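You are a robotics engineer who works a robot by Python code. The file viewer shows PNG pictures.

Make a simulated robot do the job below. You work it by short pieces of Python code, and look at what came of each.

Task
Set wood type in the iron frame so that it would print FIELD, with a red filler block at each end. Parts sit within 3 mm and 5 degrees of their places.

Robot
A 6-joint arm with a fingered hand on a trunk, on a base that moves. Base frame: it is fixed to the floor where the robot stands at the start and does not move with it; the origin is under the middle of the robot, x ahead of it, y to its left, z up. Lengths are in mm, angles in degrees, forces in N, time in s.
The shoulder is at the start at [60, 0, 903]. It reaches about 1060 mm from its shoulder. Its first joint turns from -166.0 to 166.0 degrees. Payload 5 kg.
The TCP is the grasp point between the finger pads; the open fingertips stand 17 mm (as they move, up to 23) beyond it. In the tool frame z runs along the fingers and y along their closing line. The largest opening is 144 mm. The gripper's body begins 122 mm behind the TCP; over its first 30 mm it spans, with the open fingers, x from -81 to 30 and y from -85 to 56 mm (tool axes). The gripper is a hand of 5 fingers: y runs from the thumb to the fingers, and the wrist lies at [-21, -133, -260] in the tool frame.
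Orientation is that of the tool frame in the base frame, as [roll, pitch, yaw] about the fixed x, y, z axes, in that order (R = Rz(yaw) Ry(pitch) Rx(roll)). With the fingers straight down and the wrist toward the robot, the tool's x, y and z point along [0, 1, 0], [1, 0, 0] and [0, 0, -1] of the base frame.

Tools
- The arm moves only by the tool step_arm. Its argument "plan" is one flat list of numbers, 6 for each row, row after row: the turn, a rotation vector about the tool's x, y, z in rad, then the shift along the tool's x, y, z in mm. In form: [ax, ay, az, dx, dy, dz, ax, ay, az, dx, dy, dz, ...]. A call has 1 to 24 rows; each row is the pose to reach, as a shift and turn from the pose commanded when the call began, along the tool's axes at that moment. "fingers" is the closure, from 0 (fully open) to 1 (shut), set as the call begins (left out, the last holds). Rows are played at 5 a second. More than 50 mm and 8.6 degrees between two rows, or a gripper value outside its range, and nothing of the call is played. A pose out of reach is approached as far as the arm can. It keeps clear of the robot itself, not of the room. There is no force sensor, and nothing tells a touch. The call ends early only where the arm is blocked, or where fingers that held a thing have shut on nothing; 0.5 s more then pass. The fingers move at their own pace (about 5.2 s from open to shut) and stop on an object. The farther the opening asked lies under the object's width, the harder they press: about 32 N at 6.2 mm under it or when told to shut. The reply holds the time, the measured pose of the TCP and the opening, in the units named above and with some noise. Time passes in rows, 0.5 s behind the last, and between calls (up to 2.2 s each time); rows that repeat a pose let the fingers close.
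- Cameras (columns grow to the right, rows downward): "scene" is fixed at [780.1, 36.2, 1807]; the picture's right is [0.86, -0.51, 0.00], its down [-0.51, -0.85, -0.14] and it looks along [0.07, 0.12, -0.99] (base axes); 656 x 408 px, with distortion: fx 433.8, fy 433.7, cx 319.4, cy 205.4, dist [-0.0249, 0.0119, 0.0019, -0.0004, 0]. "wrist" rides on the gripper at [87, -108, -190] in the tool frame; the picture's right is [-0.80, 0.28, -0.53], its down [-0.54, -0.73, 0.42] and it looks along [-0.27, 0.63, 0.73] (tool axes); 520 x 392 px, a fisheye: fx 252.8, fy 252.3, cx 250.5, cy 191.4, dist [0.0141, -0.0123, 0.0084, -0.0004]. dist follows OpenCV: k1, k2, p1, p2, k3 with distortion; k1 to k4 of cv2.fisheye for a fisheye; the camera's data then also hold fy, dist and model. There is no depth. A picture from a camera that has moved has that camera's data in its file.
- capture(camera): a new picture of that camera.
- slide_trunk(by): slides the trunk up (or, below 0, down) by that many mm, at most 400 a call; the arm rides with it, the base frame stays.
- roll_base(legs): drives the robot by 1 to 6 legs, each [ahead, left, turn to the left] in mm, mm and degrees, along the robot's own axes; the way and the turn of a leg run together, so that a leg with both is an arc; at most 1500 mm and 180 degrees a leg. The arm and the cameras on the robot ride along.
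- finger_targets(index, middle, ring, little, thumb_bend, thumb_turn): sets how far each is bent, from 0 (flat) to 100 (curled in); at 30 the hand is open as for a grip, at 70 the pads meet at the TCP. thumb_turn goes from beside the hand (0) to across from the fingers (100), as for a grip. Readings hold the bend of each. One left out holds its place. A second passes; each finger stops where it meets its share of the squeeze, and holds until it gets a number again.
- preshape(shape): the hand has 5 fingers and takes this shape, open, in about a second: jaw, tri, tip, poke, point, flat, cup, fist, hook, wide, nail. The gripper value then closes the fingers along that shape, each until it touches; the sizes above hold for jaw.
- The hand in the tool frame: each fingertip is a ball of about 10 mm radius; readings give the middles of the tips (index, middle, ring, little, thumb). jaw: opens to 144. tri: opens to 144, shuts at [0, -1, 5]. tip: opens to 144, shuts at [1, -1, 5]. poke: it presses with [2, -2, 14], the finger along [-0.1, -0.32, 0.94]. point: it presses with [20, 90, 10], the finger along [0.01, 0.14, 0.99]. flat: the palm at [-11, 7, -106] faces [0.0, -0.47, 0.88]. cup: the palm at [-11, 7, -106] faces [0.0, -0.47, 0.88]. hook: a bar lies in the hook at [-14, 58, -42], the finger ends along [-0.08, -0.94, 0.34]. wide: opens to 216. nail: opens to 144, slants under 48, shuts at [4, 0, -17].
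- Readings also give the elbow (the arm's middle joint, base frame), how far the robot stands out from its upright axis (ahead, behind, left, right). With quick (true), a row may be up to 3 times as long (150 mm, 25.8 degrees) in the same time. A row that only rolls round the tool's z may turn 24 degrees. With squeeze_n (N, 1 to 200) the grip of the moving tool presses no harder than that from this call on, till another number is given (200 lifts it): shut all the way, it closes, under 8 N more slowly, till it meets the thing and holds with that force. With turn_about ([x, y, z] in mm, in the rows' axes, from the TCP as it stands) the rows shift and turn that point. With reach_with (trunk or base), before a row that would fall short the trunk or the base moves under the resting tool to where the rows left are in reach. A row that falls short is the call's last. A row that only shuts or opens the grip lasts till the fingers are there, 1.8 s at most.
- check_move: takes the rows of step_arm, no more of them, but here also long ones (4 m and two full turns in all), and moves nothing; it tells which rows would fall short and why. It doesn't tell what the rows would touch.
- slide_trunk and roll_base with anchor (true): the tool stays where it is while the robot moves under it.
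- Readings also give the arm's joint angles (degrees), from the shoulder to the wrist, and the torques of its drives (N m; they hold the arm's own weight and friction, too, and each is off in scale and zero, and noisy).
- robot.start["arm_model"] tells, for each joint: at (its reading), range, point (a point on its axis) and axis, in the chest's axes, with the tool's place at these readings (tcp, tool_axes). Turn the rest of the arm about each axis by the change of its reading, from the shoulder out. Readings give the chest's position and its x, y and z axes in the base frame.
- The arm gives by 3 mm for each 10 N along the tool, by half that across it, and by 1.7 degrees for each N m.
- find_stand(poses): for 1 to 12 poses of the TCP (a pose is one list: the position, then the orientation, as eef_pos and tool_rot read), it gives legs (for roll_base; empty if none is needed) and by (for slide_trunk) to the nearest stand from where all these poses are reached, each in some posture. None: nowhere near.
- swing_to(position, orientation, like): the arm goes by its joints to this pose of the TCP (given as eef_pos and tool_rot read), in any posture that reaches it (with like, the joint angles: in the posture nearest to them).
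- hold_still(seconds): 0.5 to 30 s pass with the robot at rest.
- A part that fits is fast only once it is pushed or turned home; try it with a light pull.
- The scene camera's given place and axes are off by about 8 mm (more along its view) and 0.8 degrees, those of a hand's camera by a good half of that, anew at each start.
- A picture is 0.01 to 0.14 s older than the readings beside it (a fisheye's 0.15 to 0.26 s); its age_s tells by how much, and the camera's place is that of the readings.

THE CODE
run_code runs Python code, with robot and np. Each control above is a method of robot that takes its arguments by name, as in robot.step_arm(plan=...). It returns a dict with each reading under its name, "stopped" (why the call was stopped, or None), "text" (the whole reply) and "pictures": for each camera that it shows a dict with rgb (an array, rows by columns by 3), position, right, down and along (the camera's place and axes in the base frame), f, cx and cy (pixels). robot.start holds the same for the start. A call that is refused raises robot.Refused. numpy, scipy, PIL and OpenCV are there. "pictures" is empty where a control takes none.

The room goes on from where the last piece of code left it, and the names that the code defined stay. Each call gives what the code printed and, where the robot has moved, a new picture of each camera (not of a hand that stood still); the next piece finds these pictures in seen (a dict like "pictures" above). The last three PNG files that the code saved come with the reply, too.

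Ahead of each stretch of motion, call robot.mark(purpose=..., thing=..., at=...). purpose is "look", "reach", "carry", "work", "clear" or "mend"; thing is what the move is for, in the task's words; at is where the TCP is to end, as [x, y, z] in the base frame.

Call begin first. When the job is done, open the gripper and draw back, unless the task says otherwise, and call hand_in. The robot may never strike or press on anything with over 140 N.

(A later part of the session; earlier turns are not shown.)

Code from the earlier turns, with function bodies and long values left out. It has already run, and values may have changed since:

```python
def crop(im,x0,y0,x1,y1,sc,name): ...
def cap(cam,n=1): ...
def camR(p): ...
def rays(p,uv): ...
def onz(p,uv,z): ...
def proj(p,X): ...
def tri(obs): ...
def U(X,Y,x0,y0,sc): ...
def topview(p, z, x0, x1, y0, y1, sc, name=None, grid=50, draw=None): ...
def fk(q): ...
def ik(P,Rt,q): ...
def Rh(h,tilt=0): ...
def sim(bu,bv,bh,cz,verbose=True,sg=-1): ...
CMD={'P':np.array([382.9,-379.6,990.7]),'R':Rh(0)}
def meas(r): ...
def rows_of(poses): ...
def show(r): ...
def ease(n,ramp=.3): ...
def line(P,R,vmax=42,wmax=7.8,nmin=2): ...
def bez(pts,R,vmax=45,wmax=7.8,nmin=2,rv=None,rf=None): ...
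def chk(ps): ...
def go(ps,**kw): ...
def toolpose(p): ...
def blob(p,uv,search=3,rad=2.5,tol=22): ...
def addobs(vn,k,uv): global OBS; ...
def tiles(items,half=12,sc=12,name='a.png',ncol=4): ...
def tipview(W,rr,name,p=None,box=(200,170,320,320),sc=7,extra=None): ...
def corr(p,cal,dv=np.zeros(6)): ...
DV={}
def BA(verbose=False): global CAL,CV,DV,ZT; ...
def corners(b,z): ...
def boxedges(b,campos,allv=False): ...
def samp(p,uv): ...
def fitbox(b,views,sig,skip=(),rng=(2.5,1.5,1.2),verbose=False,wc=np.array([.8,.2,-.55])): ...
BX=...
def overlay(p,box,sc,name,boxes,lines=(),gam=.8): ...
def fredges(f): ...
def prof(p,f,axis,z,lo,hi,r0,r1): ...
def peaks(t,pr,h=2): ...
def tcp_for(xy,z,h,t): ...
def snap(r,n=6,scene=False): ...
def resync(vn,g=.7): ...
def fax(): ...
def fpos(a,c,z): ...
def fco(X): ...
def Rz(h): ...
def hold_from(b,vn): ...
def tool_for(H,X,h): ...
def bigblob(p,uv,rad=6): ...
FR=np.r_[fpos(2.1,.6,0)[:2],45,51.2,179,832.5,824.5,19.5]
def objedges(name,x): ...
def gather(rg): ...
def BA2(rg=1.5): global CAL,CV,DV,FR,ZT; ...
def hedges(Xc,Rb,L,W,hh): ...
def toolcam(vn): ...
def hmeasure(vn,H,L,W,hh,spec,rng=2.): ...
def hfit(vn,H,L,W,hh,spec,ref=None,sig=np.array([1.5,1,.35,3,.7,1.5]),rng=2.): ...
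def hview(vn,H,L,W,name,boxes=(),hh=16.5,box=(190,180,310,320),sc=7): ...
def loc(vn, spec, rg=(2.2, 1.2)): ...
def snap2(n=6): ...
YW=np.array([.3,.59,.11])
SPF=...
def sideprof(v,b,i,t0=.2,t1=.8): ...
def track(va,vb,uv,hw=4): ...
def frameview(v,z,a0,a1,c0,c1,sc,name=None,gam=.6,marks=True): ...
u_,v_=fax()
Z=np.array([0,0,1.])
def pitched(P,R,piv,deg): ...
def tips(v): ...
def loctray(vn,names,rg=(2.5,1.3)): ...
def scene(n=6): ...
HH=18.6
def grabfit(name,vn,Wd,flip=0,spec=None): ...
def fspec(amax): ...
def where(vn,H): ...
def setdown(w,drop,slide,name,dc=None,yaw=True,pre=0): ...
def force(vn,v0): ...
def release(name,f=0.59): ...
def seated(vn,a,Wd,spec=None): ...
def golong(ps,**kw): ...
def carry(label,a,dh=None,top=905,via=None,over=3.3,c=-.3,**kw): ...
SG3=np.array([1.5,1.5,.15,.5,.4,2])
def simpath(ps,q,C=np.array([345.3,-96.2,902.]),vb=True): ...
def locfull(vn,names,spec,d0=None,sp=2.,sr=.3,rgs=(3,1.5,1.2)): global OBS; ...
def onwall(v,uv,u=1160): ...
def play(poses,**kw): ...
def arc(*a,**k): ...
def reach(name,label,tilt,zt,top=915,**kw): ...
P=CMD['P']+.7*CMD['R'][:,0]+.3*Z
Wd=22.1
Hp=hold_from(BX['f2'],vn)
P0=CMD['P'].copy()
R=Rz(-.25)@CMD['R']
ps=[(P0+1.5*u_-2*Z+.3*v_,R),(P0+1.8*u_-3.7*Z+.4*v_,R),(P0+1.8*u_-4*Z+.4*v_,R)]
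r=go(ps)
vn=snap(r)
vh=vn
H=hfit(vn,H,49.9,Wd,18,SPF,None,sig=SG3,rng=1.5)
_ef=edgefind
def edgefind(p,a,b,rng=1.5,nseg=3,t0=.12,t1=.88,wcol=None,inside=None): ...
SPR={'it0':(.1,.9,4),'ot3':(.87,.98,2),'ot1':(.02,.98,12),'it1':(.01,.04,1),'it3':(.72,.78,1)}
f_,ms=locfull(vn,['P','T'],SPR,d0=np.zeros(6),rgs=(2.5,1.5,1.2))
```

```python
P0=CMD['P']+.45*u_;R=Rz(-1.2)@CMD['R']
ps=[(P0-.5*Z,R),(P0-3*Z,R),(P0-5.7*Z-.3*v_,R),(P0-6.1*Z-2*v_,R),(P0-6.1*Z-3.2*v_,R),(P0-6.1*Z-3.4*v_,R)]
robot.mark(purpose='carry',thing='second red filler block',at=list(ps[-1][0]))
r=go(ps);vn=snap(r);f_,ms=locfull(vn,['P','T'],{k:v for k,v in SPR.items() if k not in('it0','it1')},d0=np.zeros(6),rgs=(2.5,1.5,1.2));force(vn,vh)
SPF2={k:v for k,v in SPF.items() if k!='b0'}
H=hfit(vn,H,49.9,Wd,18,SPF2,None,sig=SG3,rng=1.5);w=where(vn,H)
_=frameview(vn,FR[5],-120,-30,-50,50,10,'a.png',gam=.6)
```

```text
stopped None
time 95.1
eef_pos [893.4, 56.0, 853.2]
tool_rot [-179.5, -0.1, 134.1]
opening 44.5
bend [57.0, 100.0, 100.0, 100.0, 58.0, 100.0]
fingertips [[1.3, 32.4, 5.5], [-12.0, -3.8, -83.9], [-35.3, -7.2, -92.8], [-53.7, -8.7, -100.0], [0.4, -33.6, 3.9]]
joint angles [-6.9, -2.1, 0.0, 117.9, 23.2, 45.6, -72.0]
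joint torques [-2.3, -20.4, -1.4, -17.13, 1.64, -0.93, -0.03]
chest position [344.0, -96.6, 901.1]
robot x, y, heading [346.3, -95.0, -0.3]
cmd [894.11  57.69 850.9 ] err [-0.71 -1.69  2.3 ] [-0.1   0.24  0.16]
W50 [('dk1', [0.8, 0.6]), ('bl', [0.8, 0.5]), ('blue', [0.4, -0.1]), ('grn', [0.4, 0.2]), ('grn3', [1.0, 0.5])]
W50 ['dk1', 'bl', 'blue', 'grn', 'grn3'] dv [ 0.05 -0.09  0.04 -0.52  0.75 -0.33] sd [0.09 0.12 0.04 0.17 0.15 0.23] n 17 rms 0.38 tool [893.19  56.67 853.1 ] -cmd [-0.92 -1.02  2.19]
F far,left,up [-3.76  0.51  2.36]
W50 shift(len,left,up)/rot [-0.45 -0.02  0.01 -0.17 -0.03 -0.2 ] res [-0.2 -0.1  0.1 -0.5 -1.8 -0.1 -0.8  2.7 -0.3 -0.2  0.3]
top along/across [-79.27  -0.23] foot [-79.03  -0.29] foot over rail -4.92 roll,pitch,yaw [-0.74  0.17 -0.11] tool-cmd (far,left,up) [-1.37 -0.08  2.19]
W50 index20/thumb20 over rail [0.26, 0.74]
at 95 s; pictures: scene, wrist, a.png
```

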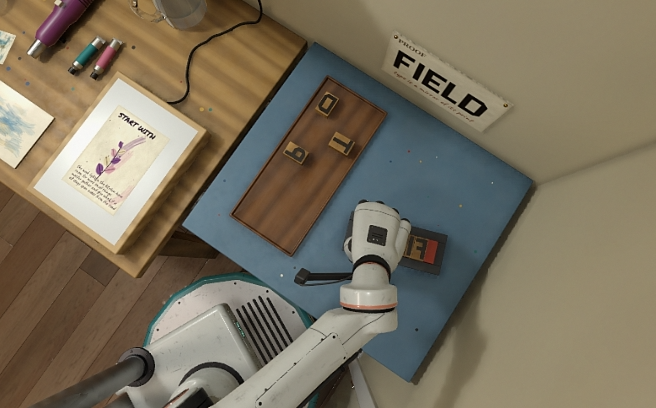

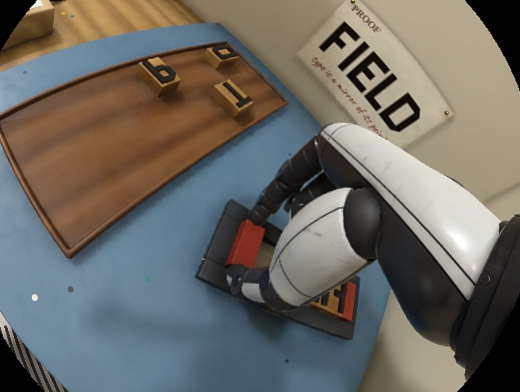

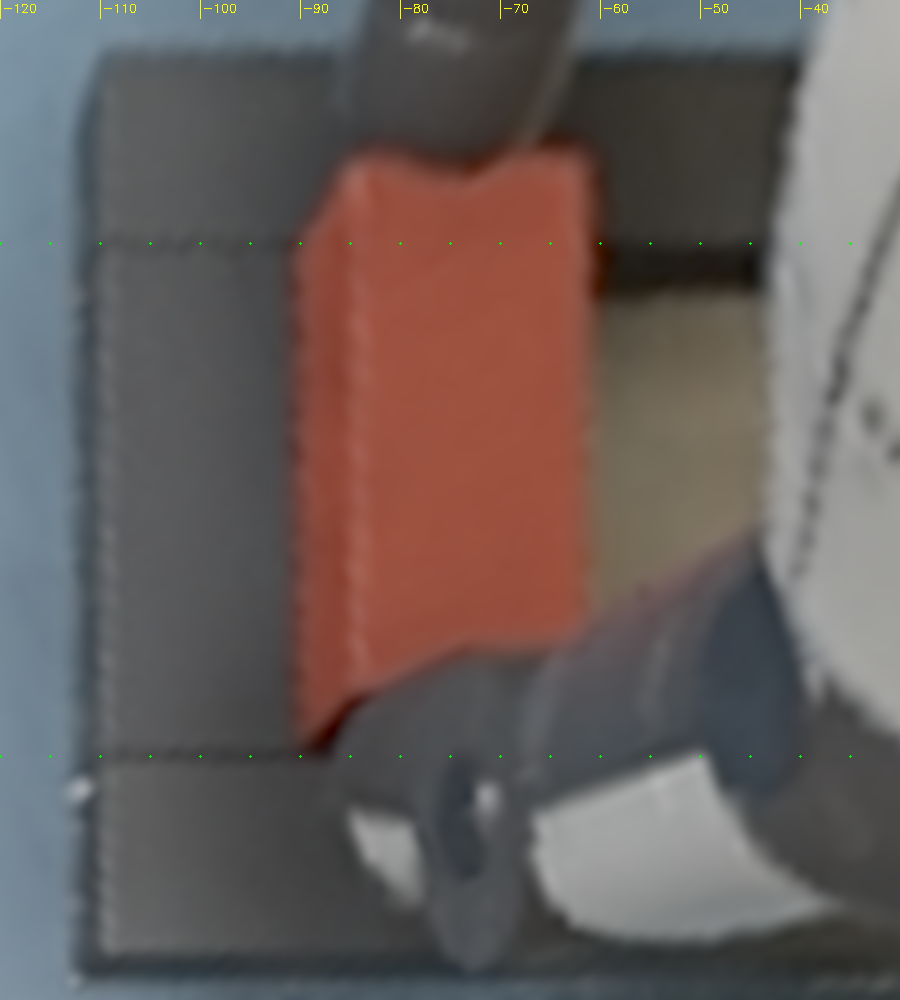

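```python
P=CMD['P']+1.0*Z
robot.mark(purpose='clear',thing='second red filler block',at=list(P))
r=play([(P,CMD['R'])]*3,fingers=.58);vn=snap(r);SPR2={k:v for k,v in SPR.items() if k not in('it0','it1')}
f_,ms=locfull(vn,['P','T'],SPR2,d0=np.zeros(6),rgs=(2.5,1.5,1.2))
Pt,Rt=CV[vn]['tool'];Hs=(Rt.T@(fpos(-78.9,0,FR[6]+18.3)-Pt),Rt.T@Rz(FR[2]))
Hs=hfit(vn,Hs,49.9,Wd,18,{k:SPF[k] for k in('t0','t2','t3')},None,sig=np.array([1.5,1.5,.05,.1,.1,2]));w=where(vn,Hs);hview(vn,Hs,49.9,Wd,'c.png',hh=9.5)
if r['opening']>55 and abs(w[0][0]+78.9)<.8 and abs(w[0][1])<1.2:
    CMD['P']=CMD['P']+np.array([-.7,-1.2,2.1])
    r=reach('D','wood type D',6,849.7);vn=snap(r)
    f_,ms=locfull(vn,['D','T','P'],{},d0=np.zeros(6),rgs=(4,3,1.5,1.2))
    print(hold_from(BX['D'],vn)[0])
    overlay(CV[vn],(130,130,360,392),4.5,'a.png',[BX[k] for k in('T','P','D')])
    Sc=scene();_=frameview(Sc,842.3,-120,120,-55,55,5,'b.png',gam=.8)
```

```text
stopped None
time 96.1
eef_pos [894.9, 57.9, 851.2]
tool_rot [-179.5, -0.1, 134.1]
opening 57.3
bend [53.0, 98.0, 100.0, 100.0, 54.0, 100.0]
fingertips [[0.9, 40.2, 5.9], [-11.7, -4.9, -76.7], [-35.1, -10.0, -90.5], [-53.4, -9.1, -97.8], [-0.6, -40.9, 4.1]]
joint angles [-6.9, -2.1, 0.0, 117.8, 23.1, 45.6, -72.0]
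joint torques [-1.23, -21.35, -1.33, -16.62, 1.41, -0.92, -0.06]
chest position [344.1, -96.5, 901.1]
robot x, y, heading [346.3, -94.9, -0.3]
cmd [894.11  57.69 851.9 ] err [ 0.79  0.21 -0.7 ] [-0.1   0.24  0.16]
W51 [('dk1', [1.6, 0.1]), ('bl', [-0.2, -0.3]), ('blue', [1.0, 1.0]), ('grn', [-0.5, 0.0]), ('grn3', [1.0, 0.0])]
W51 ['dk1', 'bl', 'blue', 'grn', 'grn3'] dv [ 0.07 -0.05  0.03 -1.06  0.26  1.77] sd [0.09 0.12 0.04 0.17 0.15 0.23] n 17 rms 0.35 tool [894.12  57.56 853.21] -cmd [ 0.   -0.14  1.31]
W51 shift(len,left,up)/rot [ 0.3   0.25 -0.    0.01 -0.    0.19] res [ 0.2  0.8  0.2  0.5  4.9  0.5  0.1 -0.2  0.2]
top along/across [-79.15   0.3 ] foot [-79.16   0.3 ] foot over rail -9.07 roll,pitch,yaw [ 0.01 -0.    0.19] tool-cmd (far,left,up) [-0.09 -0.1   1.31]
W51 index20/thumb20 over rail [0.37, 0.86]
14
stopped None
time 99.8
eef_pos [981.6, 350.0, 847.5]
tool_rot [-179.9, -6.0, 116.8]
opening 59.7
bend [52.0, 93.0, 95.0, 96.0, 53.0, 100.0]
fingertips [[-0.4, 40.8, 6.2], [-13.0, -6.4, -67.1], [-34.9, -10.5, -79.7], [-52.6, -12.1, -88.9], [-1.0, -41.7, 4.2]]
joint angles [-35.8, 25.8, 0.0, 83.5, -10.6, 38.6, 1.2]
joint torques [-1.69, -35.21, -1.4, -17.68, 0.03, -3.05, -0.01]
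chest position [344.6, -96.2, 903.4]
robot x, y, heading [346.3, -95.0, -0.3]
cmd [982.33 347.79 849.7 ] err [-0.73  2.21 -2.2 ] [-0.04  0.09 -0.12]
W52 [('yel', [0.1, 0.5]), ('red2', [-0.0, 0.6]), ('yel2', [-0.1, 0.4]), ('bl2', [-0.3, 0.3]), ('red3', [0.5, 0.6])]
W52 ['red2', 'yel2', 'bl2', 'red3'] dv [ 0.34 -0.07  0.13 -0.29  0.26  1.53] sd [0.18 0.22 0.08 0.35 0.39 1.03] n 12 rms 0.53 tool [982.29 349.85 849.52] -cmd [-0.04  2.06 -0.18]
[-2.62 -0.12  5.48]
at 100 s; pictures: scene, wrist, c.png, a.png, b.png
```

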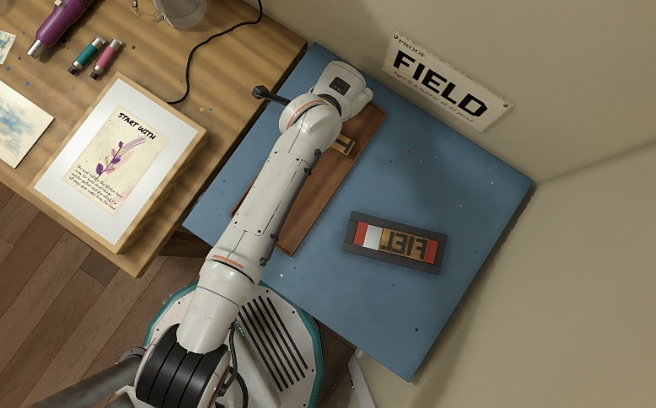

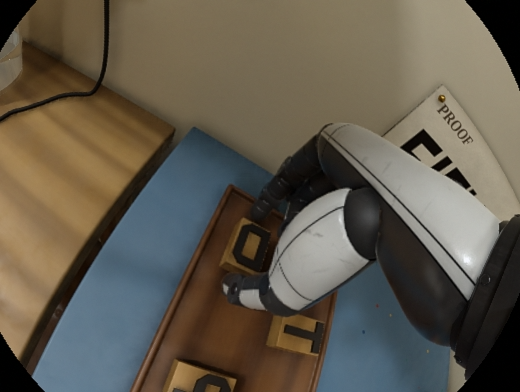

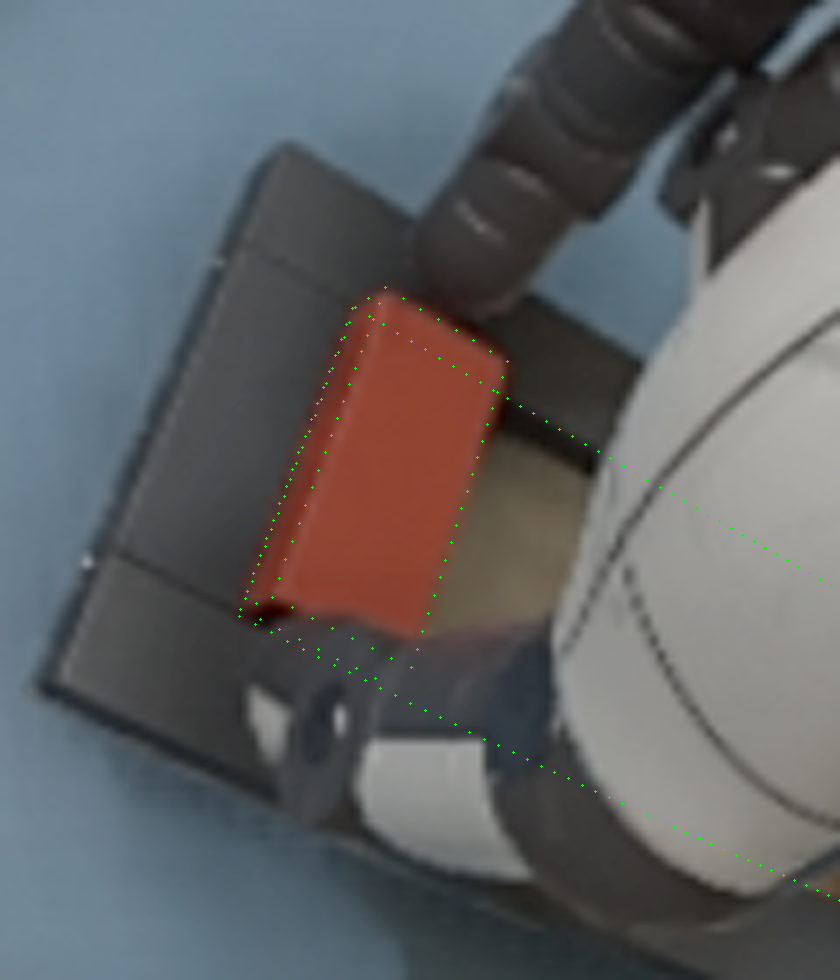

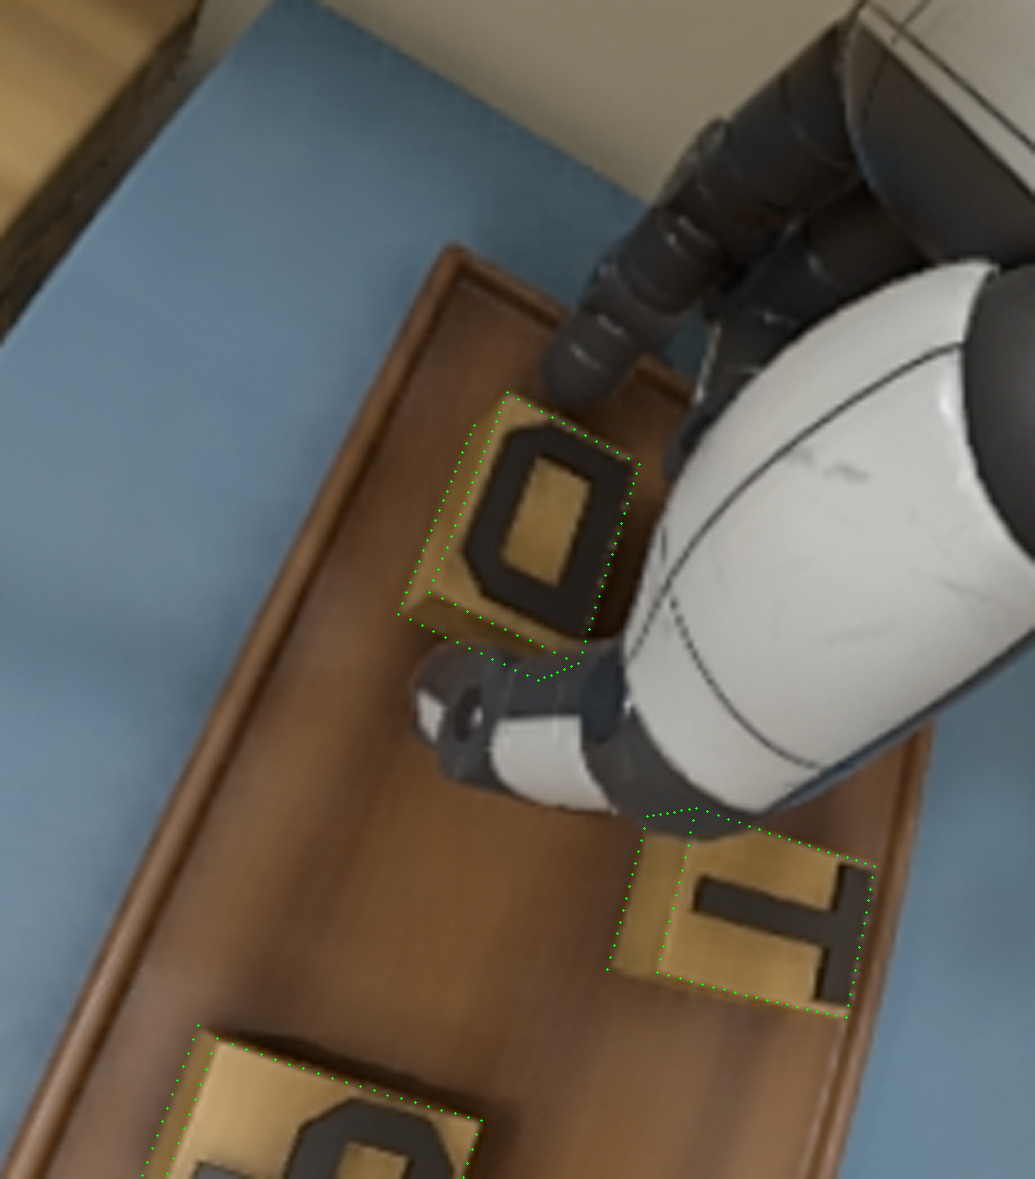

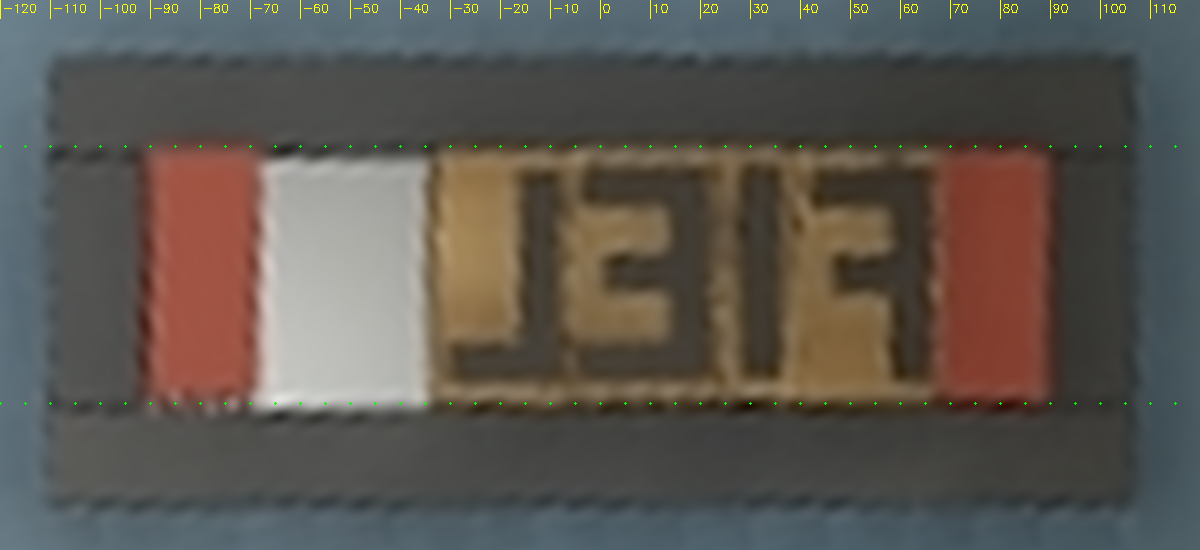

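```python
P=CMD['P']-1.2*CMD['R'][:,0]*[1,1,0]-.6*CMD['R'][:,1]+.9*Z;R=CMD['R']
r=play([(P,R)]*4,fingers=1.0,squeeze_n=10);vn=snap(r);f_,ms=locfull(vn,['T','P','D'],{},d0=DV['W52'],rgs=(3,1.5,1.2))
Wd=34.2;Hp=hold_from(BX['D'],vn);print(Hp[0])
SPD={'t1':(.08,.3,1,YW*1.7),'t3':(.78,.97,1,YW*1.7),'b0':(.1,.9,4,None),'t0':(.1,.9,4,YW*1.7),'v0':(.2,.8,1,YW*1.7),'v1':(.2,.8,2,YW*1.7)}
H=hfit(vn,Hp,50,Wd,HH,SPD,None,sig=np.array([1.5,1.5,.1,.2,.2,2]),rng=2.);print(H[0]);hview(vn,H,50,Wd,'b.png',hh=HH)
if 40<r['opening']<51 and 3.5<H[0][2]<8.5:
    r=carry('wood type D',-50.2,over=13.5,top=912);vn=snap(r);vh=vn
    SPG={'ot3':(.75,.98,4),'ot1':(.02,.98,12),'ot0':(.1,.9,3)}
    f_,ms=locfull(vn,['P','T'],SPG,d0=np.zeros(6),rgs=(3,2,1.2));print(np.round(f_,1))
    H=hfit(vn,H,50,Wd,HH,SPD,None,sig=SG3,rng=2.);w=where(vn,H)
    BF2=np.r_[fpos(-79.05,0,0)[:2],FR[2],49.9,22.1,842.3,832.6];BL=np.r_[fpos(-19.4,0,0)[:2],FR[2],50,26,842.4,832.6]
    hview(vn,H,50,Wd,'a.png',boxes=[BF2],hh=HH,box=(170,170,310,320),sc=7)
```

```text
stopped None
time 101.1
eef_pos [982.3, 347.7, 849.6]
tool_rot [-179.9, -6.0, 116.8]
opening 44.0
bend [57.0, 96.0, 98.0, 99.0, 58.0, 100.0]
fingertips [[0.0, 32.7, 5.6], [-13.3, -6.3, -74.2], [-34.9, -10.1, -84.0], [-51.0, -10.2, -92.8], [0.2, -33.3, 3.9]]
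joint angles [-35.6, 25.5, 0.0, 83.7, -10.5, 38.7, 0.9]
joint torques [-1.52, -35.03, -1.45, -17.82, -0.03, -2.88, -0.04]
chest position [344.6, -96.2, 903.4]
robot x, y, heading [346.3, -95.0, -0.3]
cmd [982.34 346.45 850.6 ] err [-0.04  1.25 -1.  ] [-0.04  0.09 -0.12]
W53 [('yel', [0.4, 0.2]), ('red2', [0.3, 0.2]), ('yel2', [0.3, -0.0]), ('bl2', [0.3, -0.2]), ('grn2', [0.4, 0.3]), ('red3', [0.7, 0.3])]
W53 ['red2', 'yel2', 'bl2', 'grn2', 'red3'] dv [ 0.28 -0.08  0.16 -1.17  0.46  1.03] sd [0.17 0.23 0.07 0.31 0.3  0.99] n 13 rms 0.45 tool [981.45 347.42 850.38] -cmd [-0.88  0.97 -0.22]
[-0.93  1.73  6.53]
W53 shift(len,left,up)/rot [-0.29 -0.14  0.   -0.1   0.01  0.62] res [ 0.5 -0.8  0.5  0.7 -0.3 -0.9 -1.6 -0.4 -1.  -0.3  3.3 -0.5 -2.5]
[-1.06  1.44  6.52]
14
stopped None
time 104.2
eef_pos [915.1, 34.8, 871.0]
tool_rot [179.9, -6.2, 134.2]
opening 45.1
bend [57.0, 100.0, 100.0, 100.0, 58.0, 100.0]
fingertips [[-0.1, 33.1, 4.5], [-12.2, -3.8, -83.1], [-35.2, -7.0, -93.0], [-51.8, -6.7, -99.7], [0.2, -33.3, 3.9]]
joint angles [-0.7, 2.8, 0.0, 110.6, 24.5, 56.9, -79.0]
joint torques [-0.76, -22.97, -1.41, -17.07, 1.81, -0.19, -0.07]
chest position [345.0, -96.3, 902.4]
robot x, y, heading [346.3, -95.0, -0.3]
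cmd [914.16  34.47 871.29] err [ 0.94  0.33 -0.29] [-0.11 -0.03 -0.08]
W54 [('dk1', [0.6, -0.4]), ('bl', [0.4, -0.3]), ('blue', [0.6, -0.1]), ('red2', [-0.0, -0.4]), ('bl2', [-0.0, -0.4]), ('grn', [0.2, -0.3]), ('grn3', [0.3, -0.5])]
W54 ['dk1', 'bl', 'blue', 'bl2', 'grn', 'grn3'] dv [ 0.11  0.14  0.03 -0.04 -0.66 -0.05] sd [0.1  0.13 0.05 0.2  0.18 0.34] n 24 rms 0.68 tool [915.45  34.66 871.18] -cmd [ 1.29  0.19 -0.12]
[ 0.4  0.5  0.1 -0.  -0.3 -0.  -1.9 -1.  -1.5 -0.8 -0.8  1.1  0.2  0.4  0.2 -0.2 -0.6 -0.1  0.3 -0.3  0.1 -0.3  0.1  0.1  0.1  0.1 -0.1  0.1 -0.1 -1.  -1.
 -1.8  0.   0.1  0.2  0.5  0.7 -0.2  0.1  0.3  0.2  0.2]
W54 shift(len,left,up)/rot [ 0.15 -0.    0.01  0.03 -0.01 -0.37] res [ 0.4 -1.5 -0.2  0.1 -0.3 -1.3 -0.   0.  -1.1 -0.   2.9 -0.5 -1.9]
top along/across [-49.42   0.89] foot [-49.45   0.88] foot over rail 13.4 roll,pitch,yaw [ 0.09  0.02 -0.37] tool-cmd (far,left,up) [ 1.05 -0.78 -0.12]
W54 index20/thumb20 over rail [18.77, 18.62]
at 104 s; pictures: scene, wrist, b.png, a.png
```

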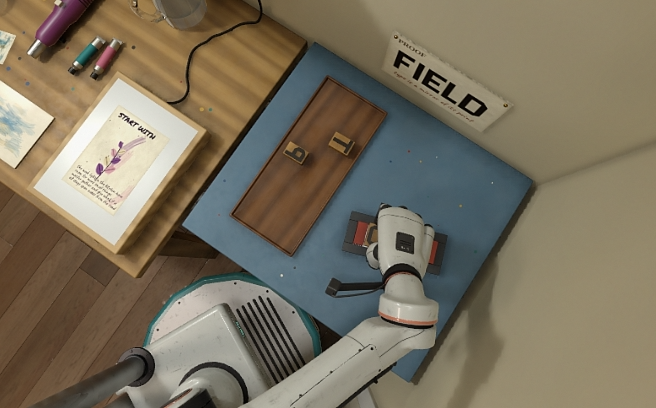

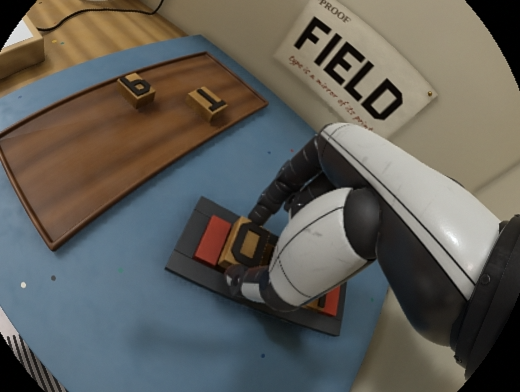

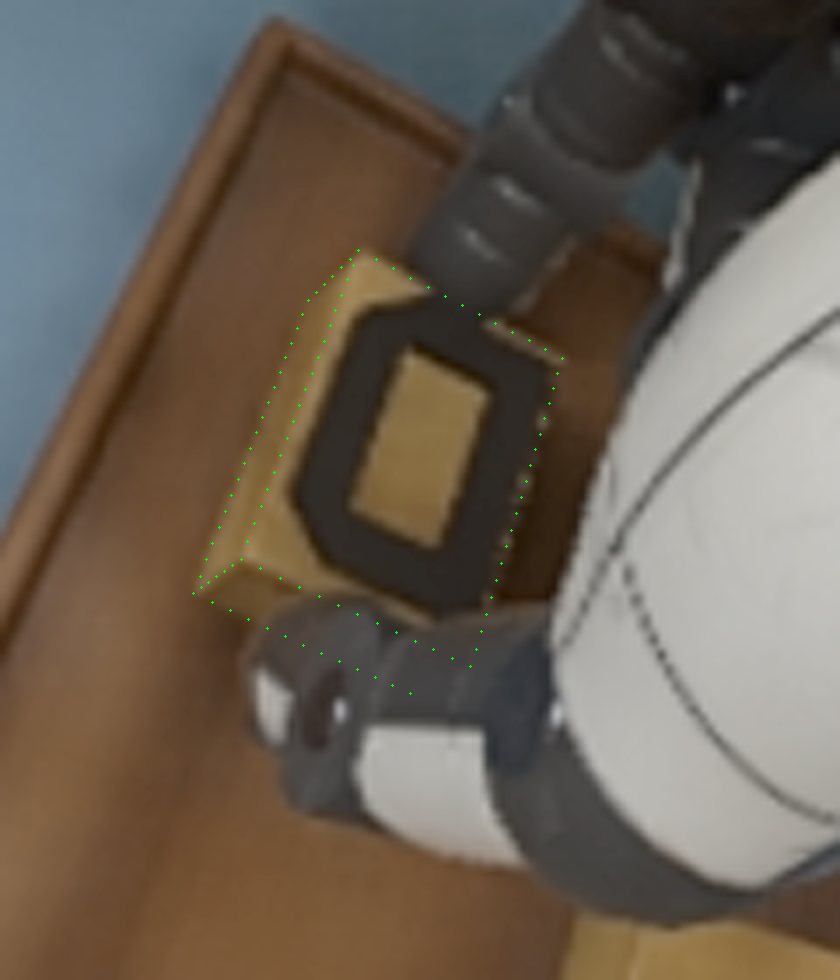

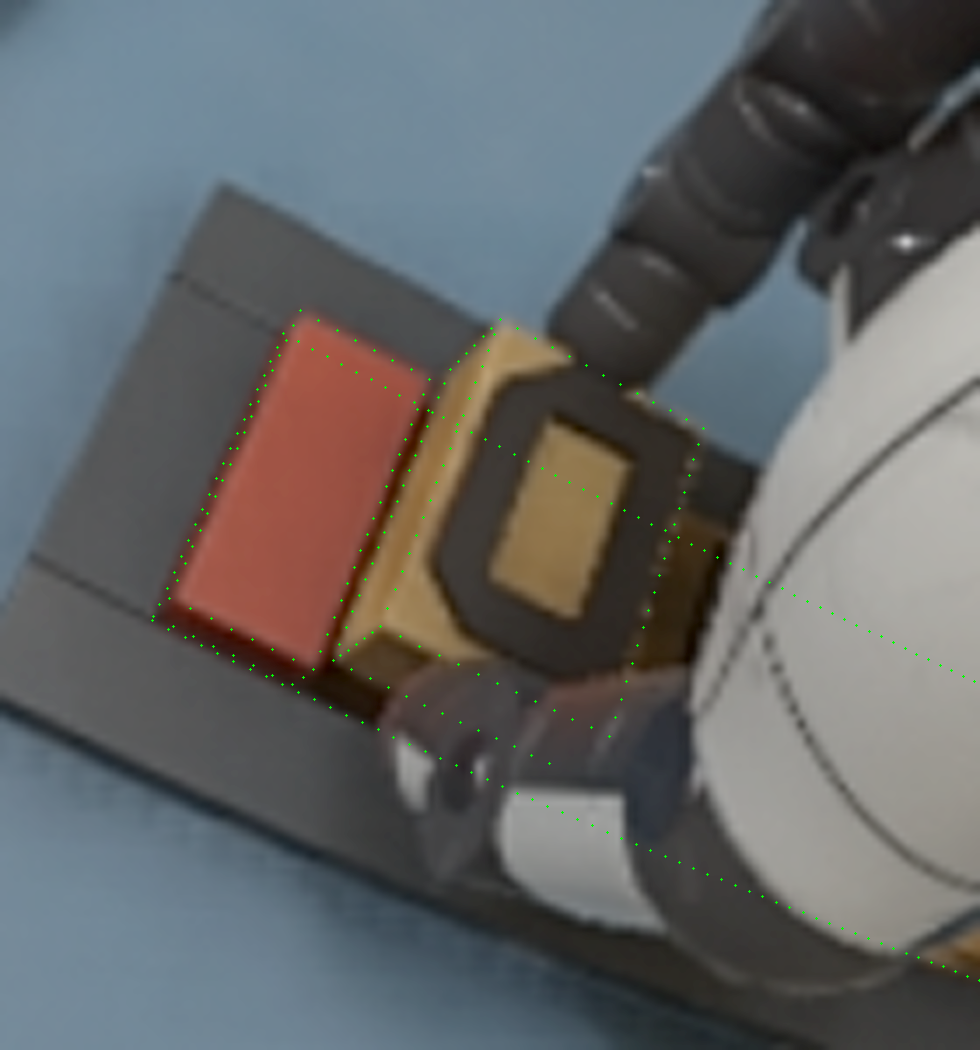

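```python
P0=CMD['P']-.85*u_-.6*v_;R=Rz(.35)@CMD['R']
ps=[(P0-1*Z,R),(P0-3*Z,R),(P0-6*Z,R),(P0-8.3*Z,R),(P0-8.8*Z,R)]
robot.mark(purpose='carry',thing='wood type D',at=list(P0-18*Z))
r=go(ps);vn=snap(r);f_,ms=locfull(vn,['P','T'],SPG,d0=np.zeros(6),rgs=(2.5,1.5,1.2));force(vn,vh)
SPD2={k:v for k,v in SPD.items() if k!='b0'};SPD2['v0']=(.1,.6,1,YW*1.7)
H=hfit(vn,H,50,Wd,HH,SPD2,None,sig=SG3,rng=1.5);w=where(vn,H)
hview(vn,H,50,Wd,'a.png',boxes=[BF2],hh=HH,box=(170,170,310,320),sc=7)
```

```text
stopped None
time 105.3
eef_pos [914.0, 34.3, 861.7]
tool_rot [180.0, -6.3, 134.7]
opening 45.4
bend [57.0, 100.0, 100.0, 100.0, 58.0, 100.0]
fingertips [[-0.1, 33.1, 4.5], [-12.2, -3.8, -83.1], [-35.9, -5.6, -92.3], [-52.8, -6.7, -100.1], [0.2, -33.3, 3.9]]
joint angles [-0.5, 3.2, 0.0, 111.3, 25.4, 56.4, -80.4]
joint torques [-1.1, -23.52, -1.38, -16.61, 1.9, -0.1, -0.07]
chest position [345.1, -96.3, 902.3]
robot x, y, heading [346.3, -95.0, -0.3]
cmd [913.13  34.3  862.49] err [ 0.87  0.   -0.79] [-0.11  0.11  0.08]
W55 [('white', [1.5, -0.4]), ('dk1', [1.4, -0.2]), ('bl', [-0.7, -0.5]), ('blue', [1.3, 0.6]), ('red2', [-0.8, 0.6]), ('bl2', [-0.5, 0.5]), ('grn', [-1.0, -0.0]), ('grn3', [0.8, -0.3])]
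W55 ['white', 'dk1', 'bl', 'blue', 'bl2', 'grn', 'grn3'] dv [ 0.05  0.11  0.07 -0.41 -0.63  2.25] sd [0.09 0.11 0.04 0.19 0.16 0.25] n 24 rms 0.72 tool [913.71  33.42 864.13] -cmd [ 0.58 -0.88  1.64]
F far,left,up [ 1.19 -1.26 -0.89]
W55 shift(len,left,up)/rot [ 0.1  -0.24  0.01 -0.44 -0.05  0.18] res [ 0.1 -1.5 -0.2 -0.6 -0.7 -0.4  2.  -0.3 -0.9]
top along/across [-49.58  -1.14] foot [-49.47  -1.18] foot over rail 6.36 roll,pitch,yaw [-0.35  0.14  0.31] tool-cmd (far,left,up) [-0.21 -1.03  1.64]
W55 index20/thumb20 over rail [11.63, 11.68]
at 105 s; pictures: scene, wrist, a.png
```

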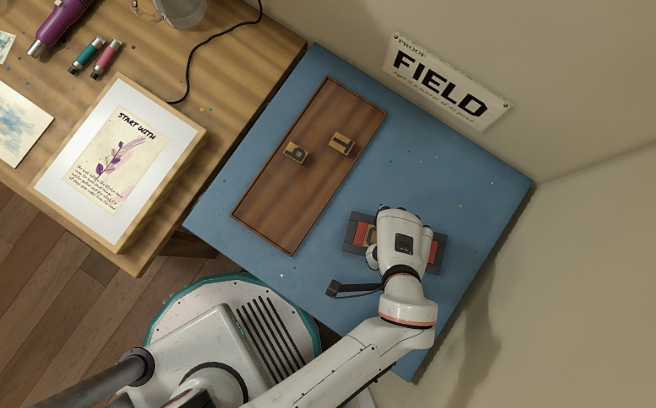

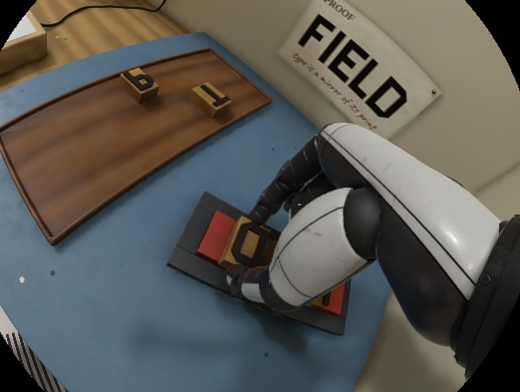

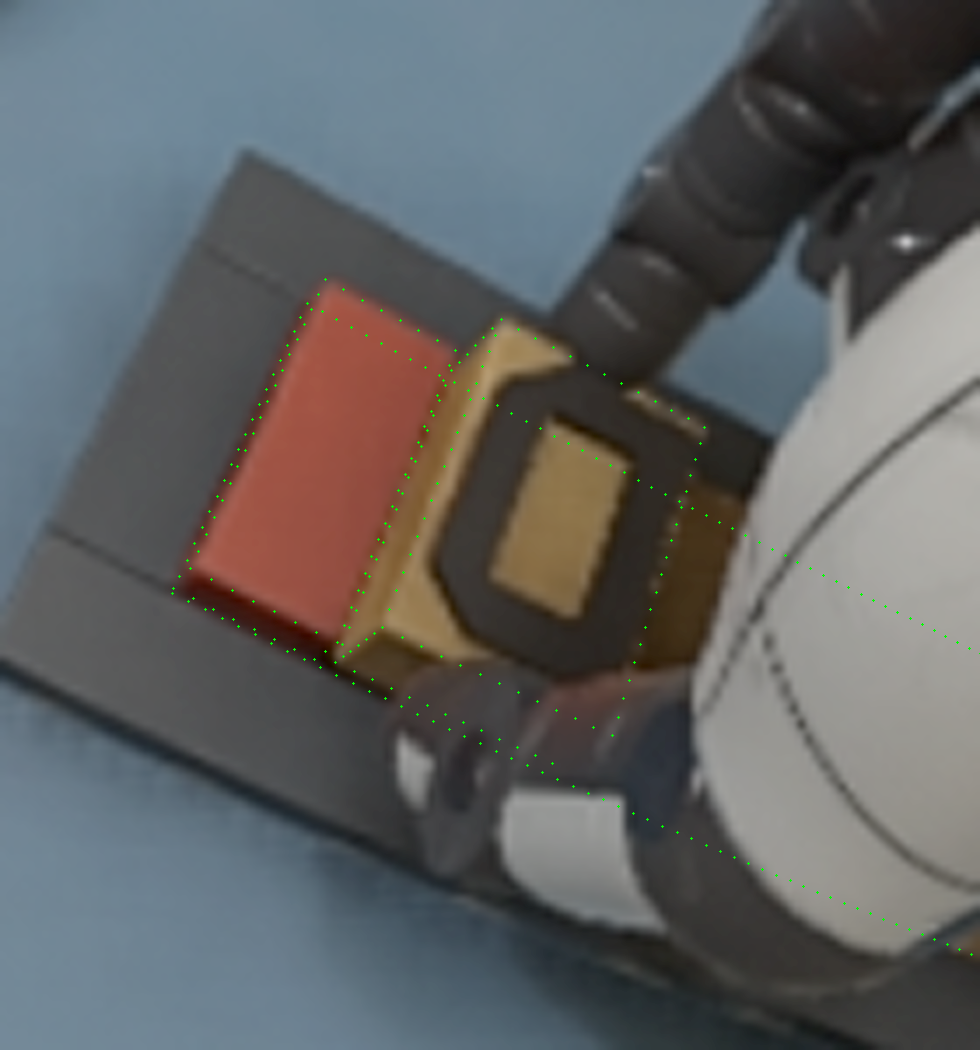

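```python
P0=CMD['P']+.8*u_-.4*v_;R=CMD['R']
ps=[(P0-2*Z,R),(P0-3.6*Z,R),(P0-3.9*Z,R)]
r=go(ps);vn=snap(r);f_,ms=locfull(vn,['P','T'],SPG,d0=np.zeros(6),rgs=(2.5,1.5,1.2));force(vn,vh)
H=hfit(vn,H,50,Wd,HH,SPD2,None,sig=SG3,rng=1.5);w=where(vn,H)
_=frameview(vn,FR[5],-115,-15,-50,50,10,'a.png',gam=.6)
```

```text
stopped None
time 106.8
eef_pos [914.9, 37.0, 857.9]
tool_rot [180.0, -6.2, 134.7]
opening 45.4
bend [57.0, 100.0, 100.0, 100.0, 58.0, 100.0]
fingertips [[-0.1, 33.1, 4.5], [-12.2, -3.8, -83.1], [-35.9, -5.6, -92.3], [-52.8, -6.7, -100.1], [-0.8, -32.3, 4.3]]
joint angles [-0.9, 3.4, 0.0, 111.8, 26.0, 55.5, -80.4]
joint torques [-2.61, -22.93, -1.45, -16.05, 1.92, 0.44, 0.03]
chest position [345.1, -96.3, 902.4]
robot x, y, heading [346.3, -95.0, -0.3]
cmd [913.42  35.14 858.59] err [ 1.48  1.86 -0.69] [-0.18  0.04  0.08]
W56 [('dk1', [1.7, -1.7]), ('bl', [0.3, -1.7]), ('blue', [1.6, -0.2]), ('red2', [-0.4, -0.5]), ('bl2', [-0.3, -0.8]), ('grn', [-0.3, -1.1]), ('grn3', [1.1, -1.7])]
W56 ['dk1', 'bl', 'blue', 'bl2', 'grn', 'grn3'] dv [ 0.11  0.11  0.05 -1.05 -1.76  0.96] sd [0.1  0.13 0.05 0.19 0.16 0.33] n 24 rms 0.75 tool [913.86  35.15 858.94] -cmd [0.44 0.01 0.35]
F far,left,up [-0.23 -3.45  0.17]
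W56 shift(len,left,up)/rot [ 0.49 -0.59  0.01 -0.84  0.    1.02] res [ 0.5 -1.4 -0.  -0.5 -1.4 -1.4  2.2 -0.7 -1.9]
top along/across [-50.18   0.69] foot [-49.78   0.68] foot over rail 1.19 roll,pitch,yaw [-1.25  0.07  1.29] tool-cmd (far,left,up) [ 0.32 -0.31  0.35]
W56 index20/thumb20 over rail [6.48, 6.43]
at 107 s; pictures: scene, wrist, a.png
```

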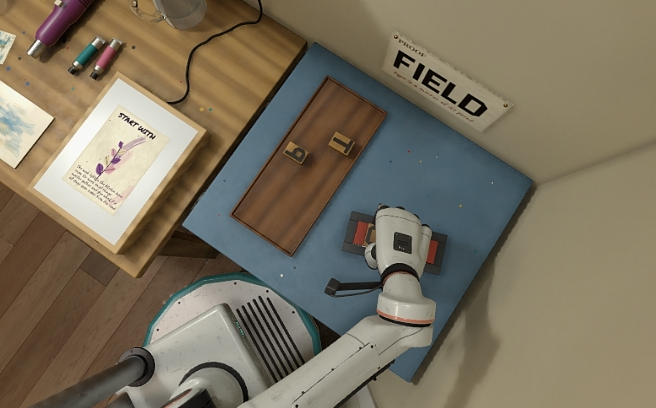

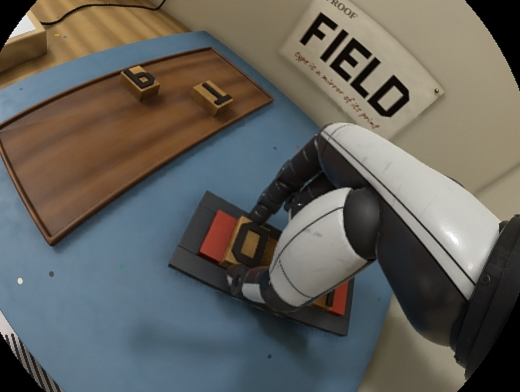

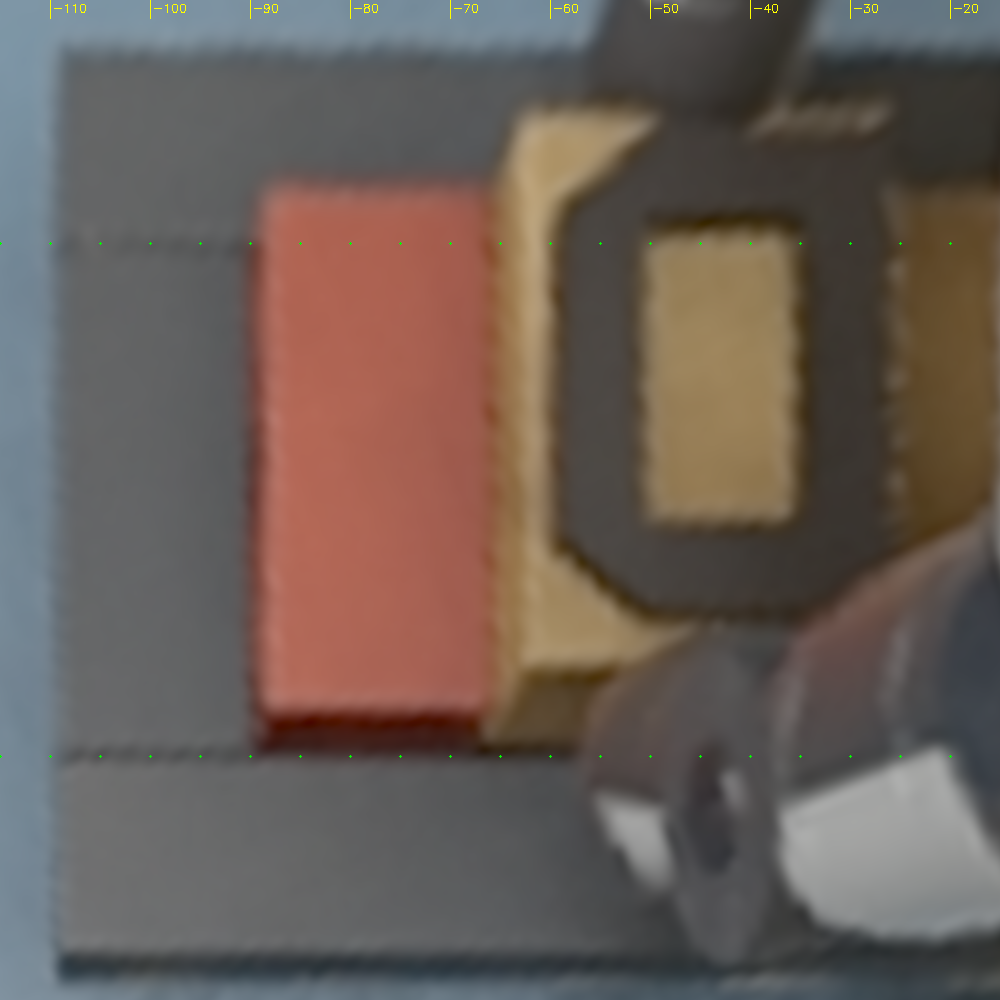

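```python
P0=CMD['P']-.45*u_+.4*v_;R=Rz(-.4)@CMD['R']
ps=[(P0-.3*Z,R),(P0-1.8*Z,R),(P0-4*Z,R),(P0-5.4*Z,R),(P0-5.7*Z,R)]
r=go(ps);vn=snap(r);f_,ms=locfull(vn,['P','T'],SPG,d0=np.zeros(6),rgs=(2.5,1.5,1.2));force(vn,vh)
H=hfit(vn,H,50,Wd,HH,{k:SPD2[k] for k in('t0','t1','t3')},None,sig=SG3,rng=1.5);w=where(vn,H)
_=frameview(vn,FR[5],-115,-15,-50,50,10,'a.png',gam=.6)
```

```text
stopped None
time 108.0
eef_pos [911.9, 35.9, 851.4]
tool_rot [180.0, -6.2, 134.2]
opening 45.6
bend [57.0, 100.0, 100.0, 100.0, 58.0, 100.0]
fingertips [[-0.1, 33.1, 4.5], [-12.2, -3.8, -83.1], [-35.9, -5.6, -92.3], [-52.8, -6.7, -100.1], [-0.8, -32.3, 4.3]]
joint angles [-0.9, 3.6, 0.0, 112.5, 26.7, 54.4, -80.3]
joint torques [-0.98, -23.35, -1.35, -16.34, 1.78, -0.12, -0.06]
chest position [345.1, -96.3, 902.3]
robot x, y, heading [346.3, -95.0, -0.3]
cmd [913.38  34.54 852.89] err [-1.48  1.36 -1.49] [-0.18  0.04 -0.02]
W57 [('dk1', [0.4, -0.1]), ('bl', [-1.1, -0.2]), ('blue', [0.4, 0.8]), ('red2', [-1.1, 0.3]), ('bl2', [-1.1, 0.2]), ('grn', [-0.9, 0.1]), ('grn3', [-0.2, -0.1])]
W57 ['dk1', 'bl', 'blue', 'bl2', 'grn', 'grn3'] dv [ 0.12  0.12  0.03  0.66 -0.82  1.52] sd [0.1  0.12 0.05 0.19 0.17 0.32] n 24 rms 0.76 tool [913.77  35.07 853.16] -cmd [0.39 0.52 0.27]
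F far,left,up [ 1.64 -1.23 -0.61]
W57 shift(len,left,up)/rot [ 0.04  0.19  0.    0.01 -0.07 -0.33] res [ 1.2 -1.7 -0.6  0.7 -0.2 -0.2]
top along/across [-50.36   0.58] foot [-49.98   0.56] foot over rail -4.59 roll,pitch,yaw [-1.18  0.06  0.46] tool-cmd (far,left,up) [0.64 0.1  0.27]
W57 index20/thumb20 over rail [0.67, 0.7]
at 108 s; pictures: scene, wrist, a.png
```

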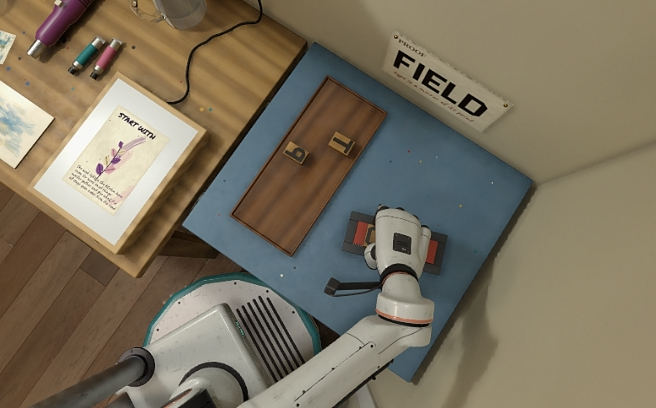

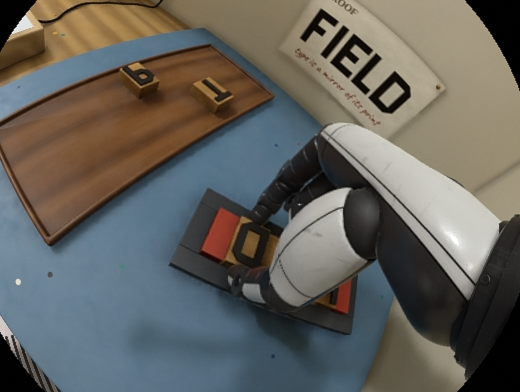

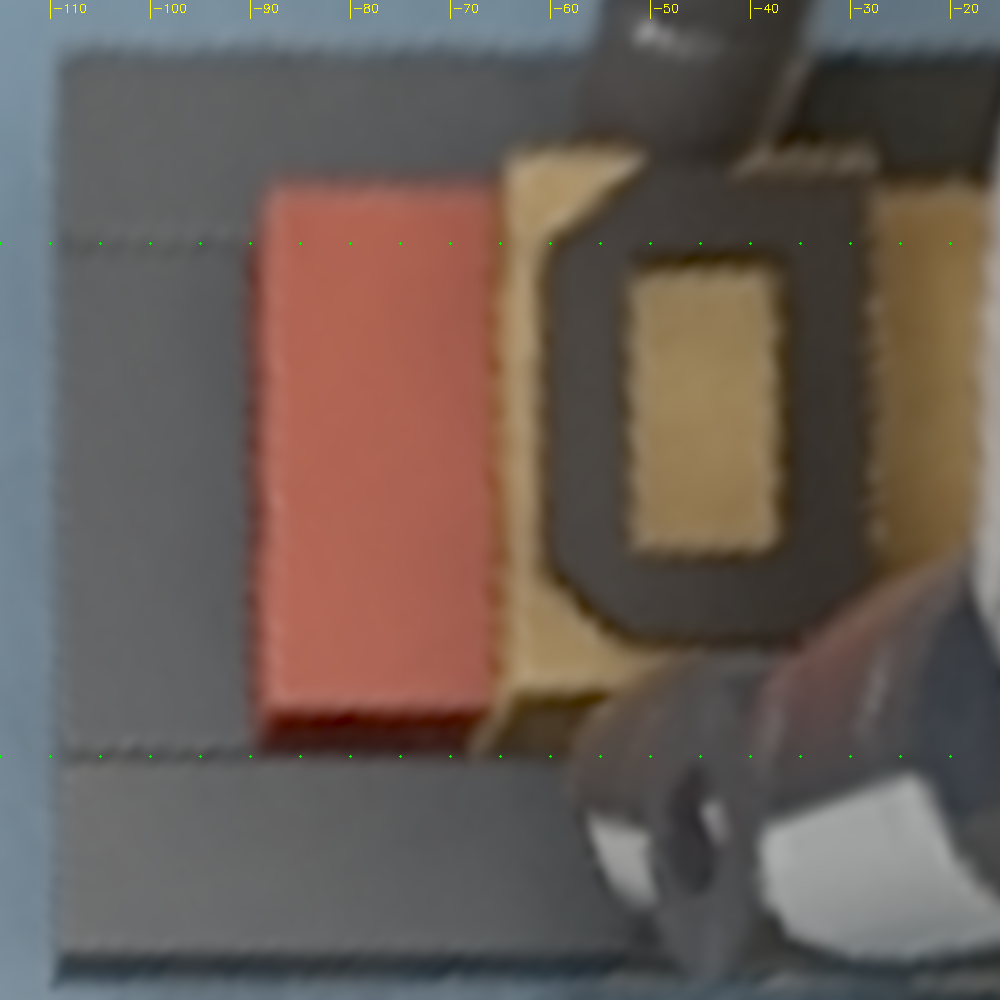

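```python
robot.mark(purpose='clear',thing='wood type D',at=list(CMD['P']))
r=play([(CMD['P'],CMD['R'])]*2,fingers=.56);vn=snap(r);f_,ms=locfull(vn,['P','T'],SPG,d0=np.zeros(6),rgs=(2.5,1.5,1.2))
_=frameview(vn,842.4,-115,-15,-50,50,10,'a.png',gam=.6)
```

```text
stopped None
time 109.9
eef_pos [912.1, 35.8, 851.7]
tool_rot [180.0, -6.2, 134.2]
opening 61.9
bend [52.0, 93.0, 95.0, 96.0, 53.0, 100.0]
fingertips [[-0.1, 41.8, 5.8], [-11.4, -5.3, -66.5], [-35.4, -10.0, -79.2], [-51.9, -11.0, -88.3], [-0.1, -42.6, 3.4]]
joint angles [-0.8, 3.6, 0.0, 112.4, 26.7, 54.4, -80.3]
joint torques [-1.52, -23.67, -1.41, -16.45, 1.75, -0.11, -0.04]
chest position [345.0, -96.3, 902.4]
robot x, y, heading [346.3, -95.0, -0.3]
cmd [913.38  34.54 852.89] err [-1.28  1.26 -1.19] [-0.18  0.04 -0.02]
W58 [('dk1', [-0.1, -0.5]), ('bl', [-0.5, -0.1]), ('blue', [0.2, -0.1]), ('bl2', [-0.6, -0.4]), ('grn', [-0.3, -0.3]), ('grn3', [-0.3, -0.4])]
W58 ['dk1', 'bl', 'blue', 'bl2', 'grn', 'grn3'] dv [ 0.09  0.1   0.03  0.65 -0.93  0.2 ] sd [0.1  0.12 0.05 0.19 0.17 0.33] n 24 rms 0.78 tool [913.95  34.83 852.15] -cmd [ 0.57  0.28 -0.74]
at 110 s; pictures: scene, wrist, a.png
```

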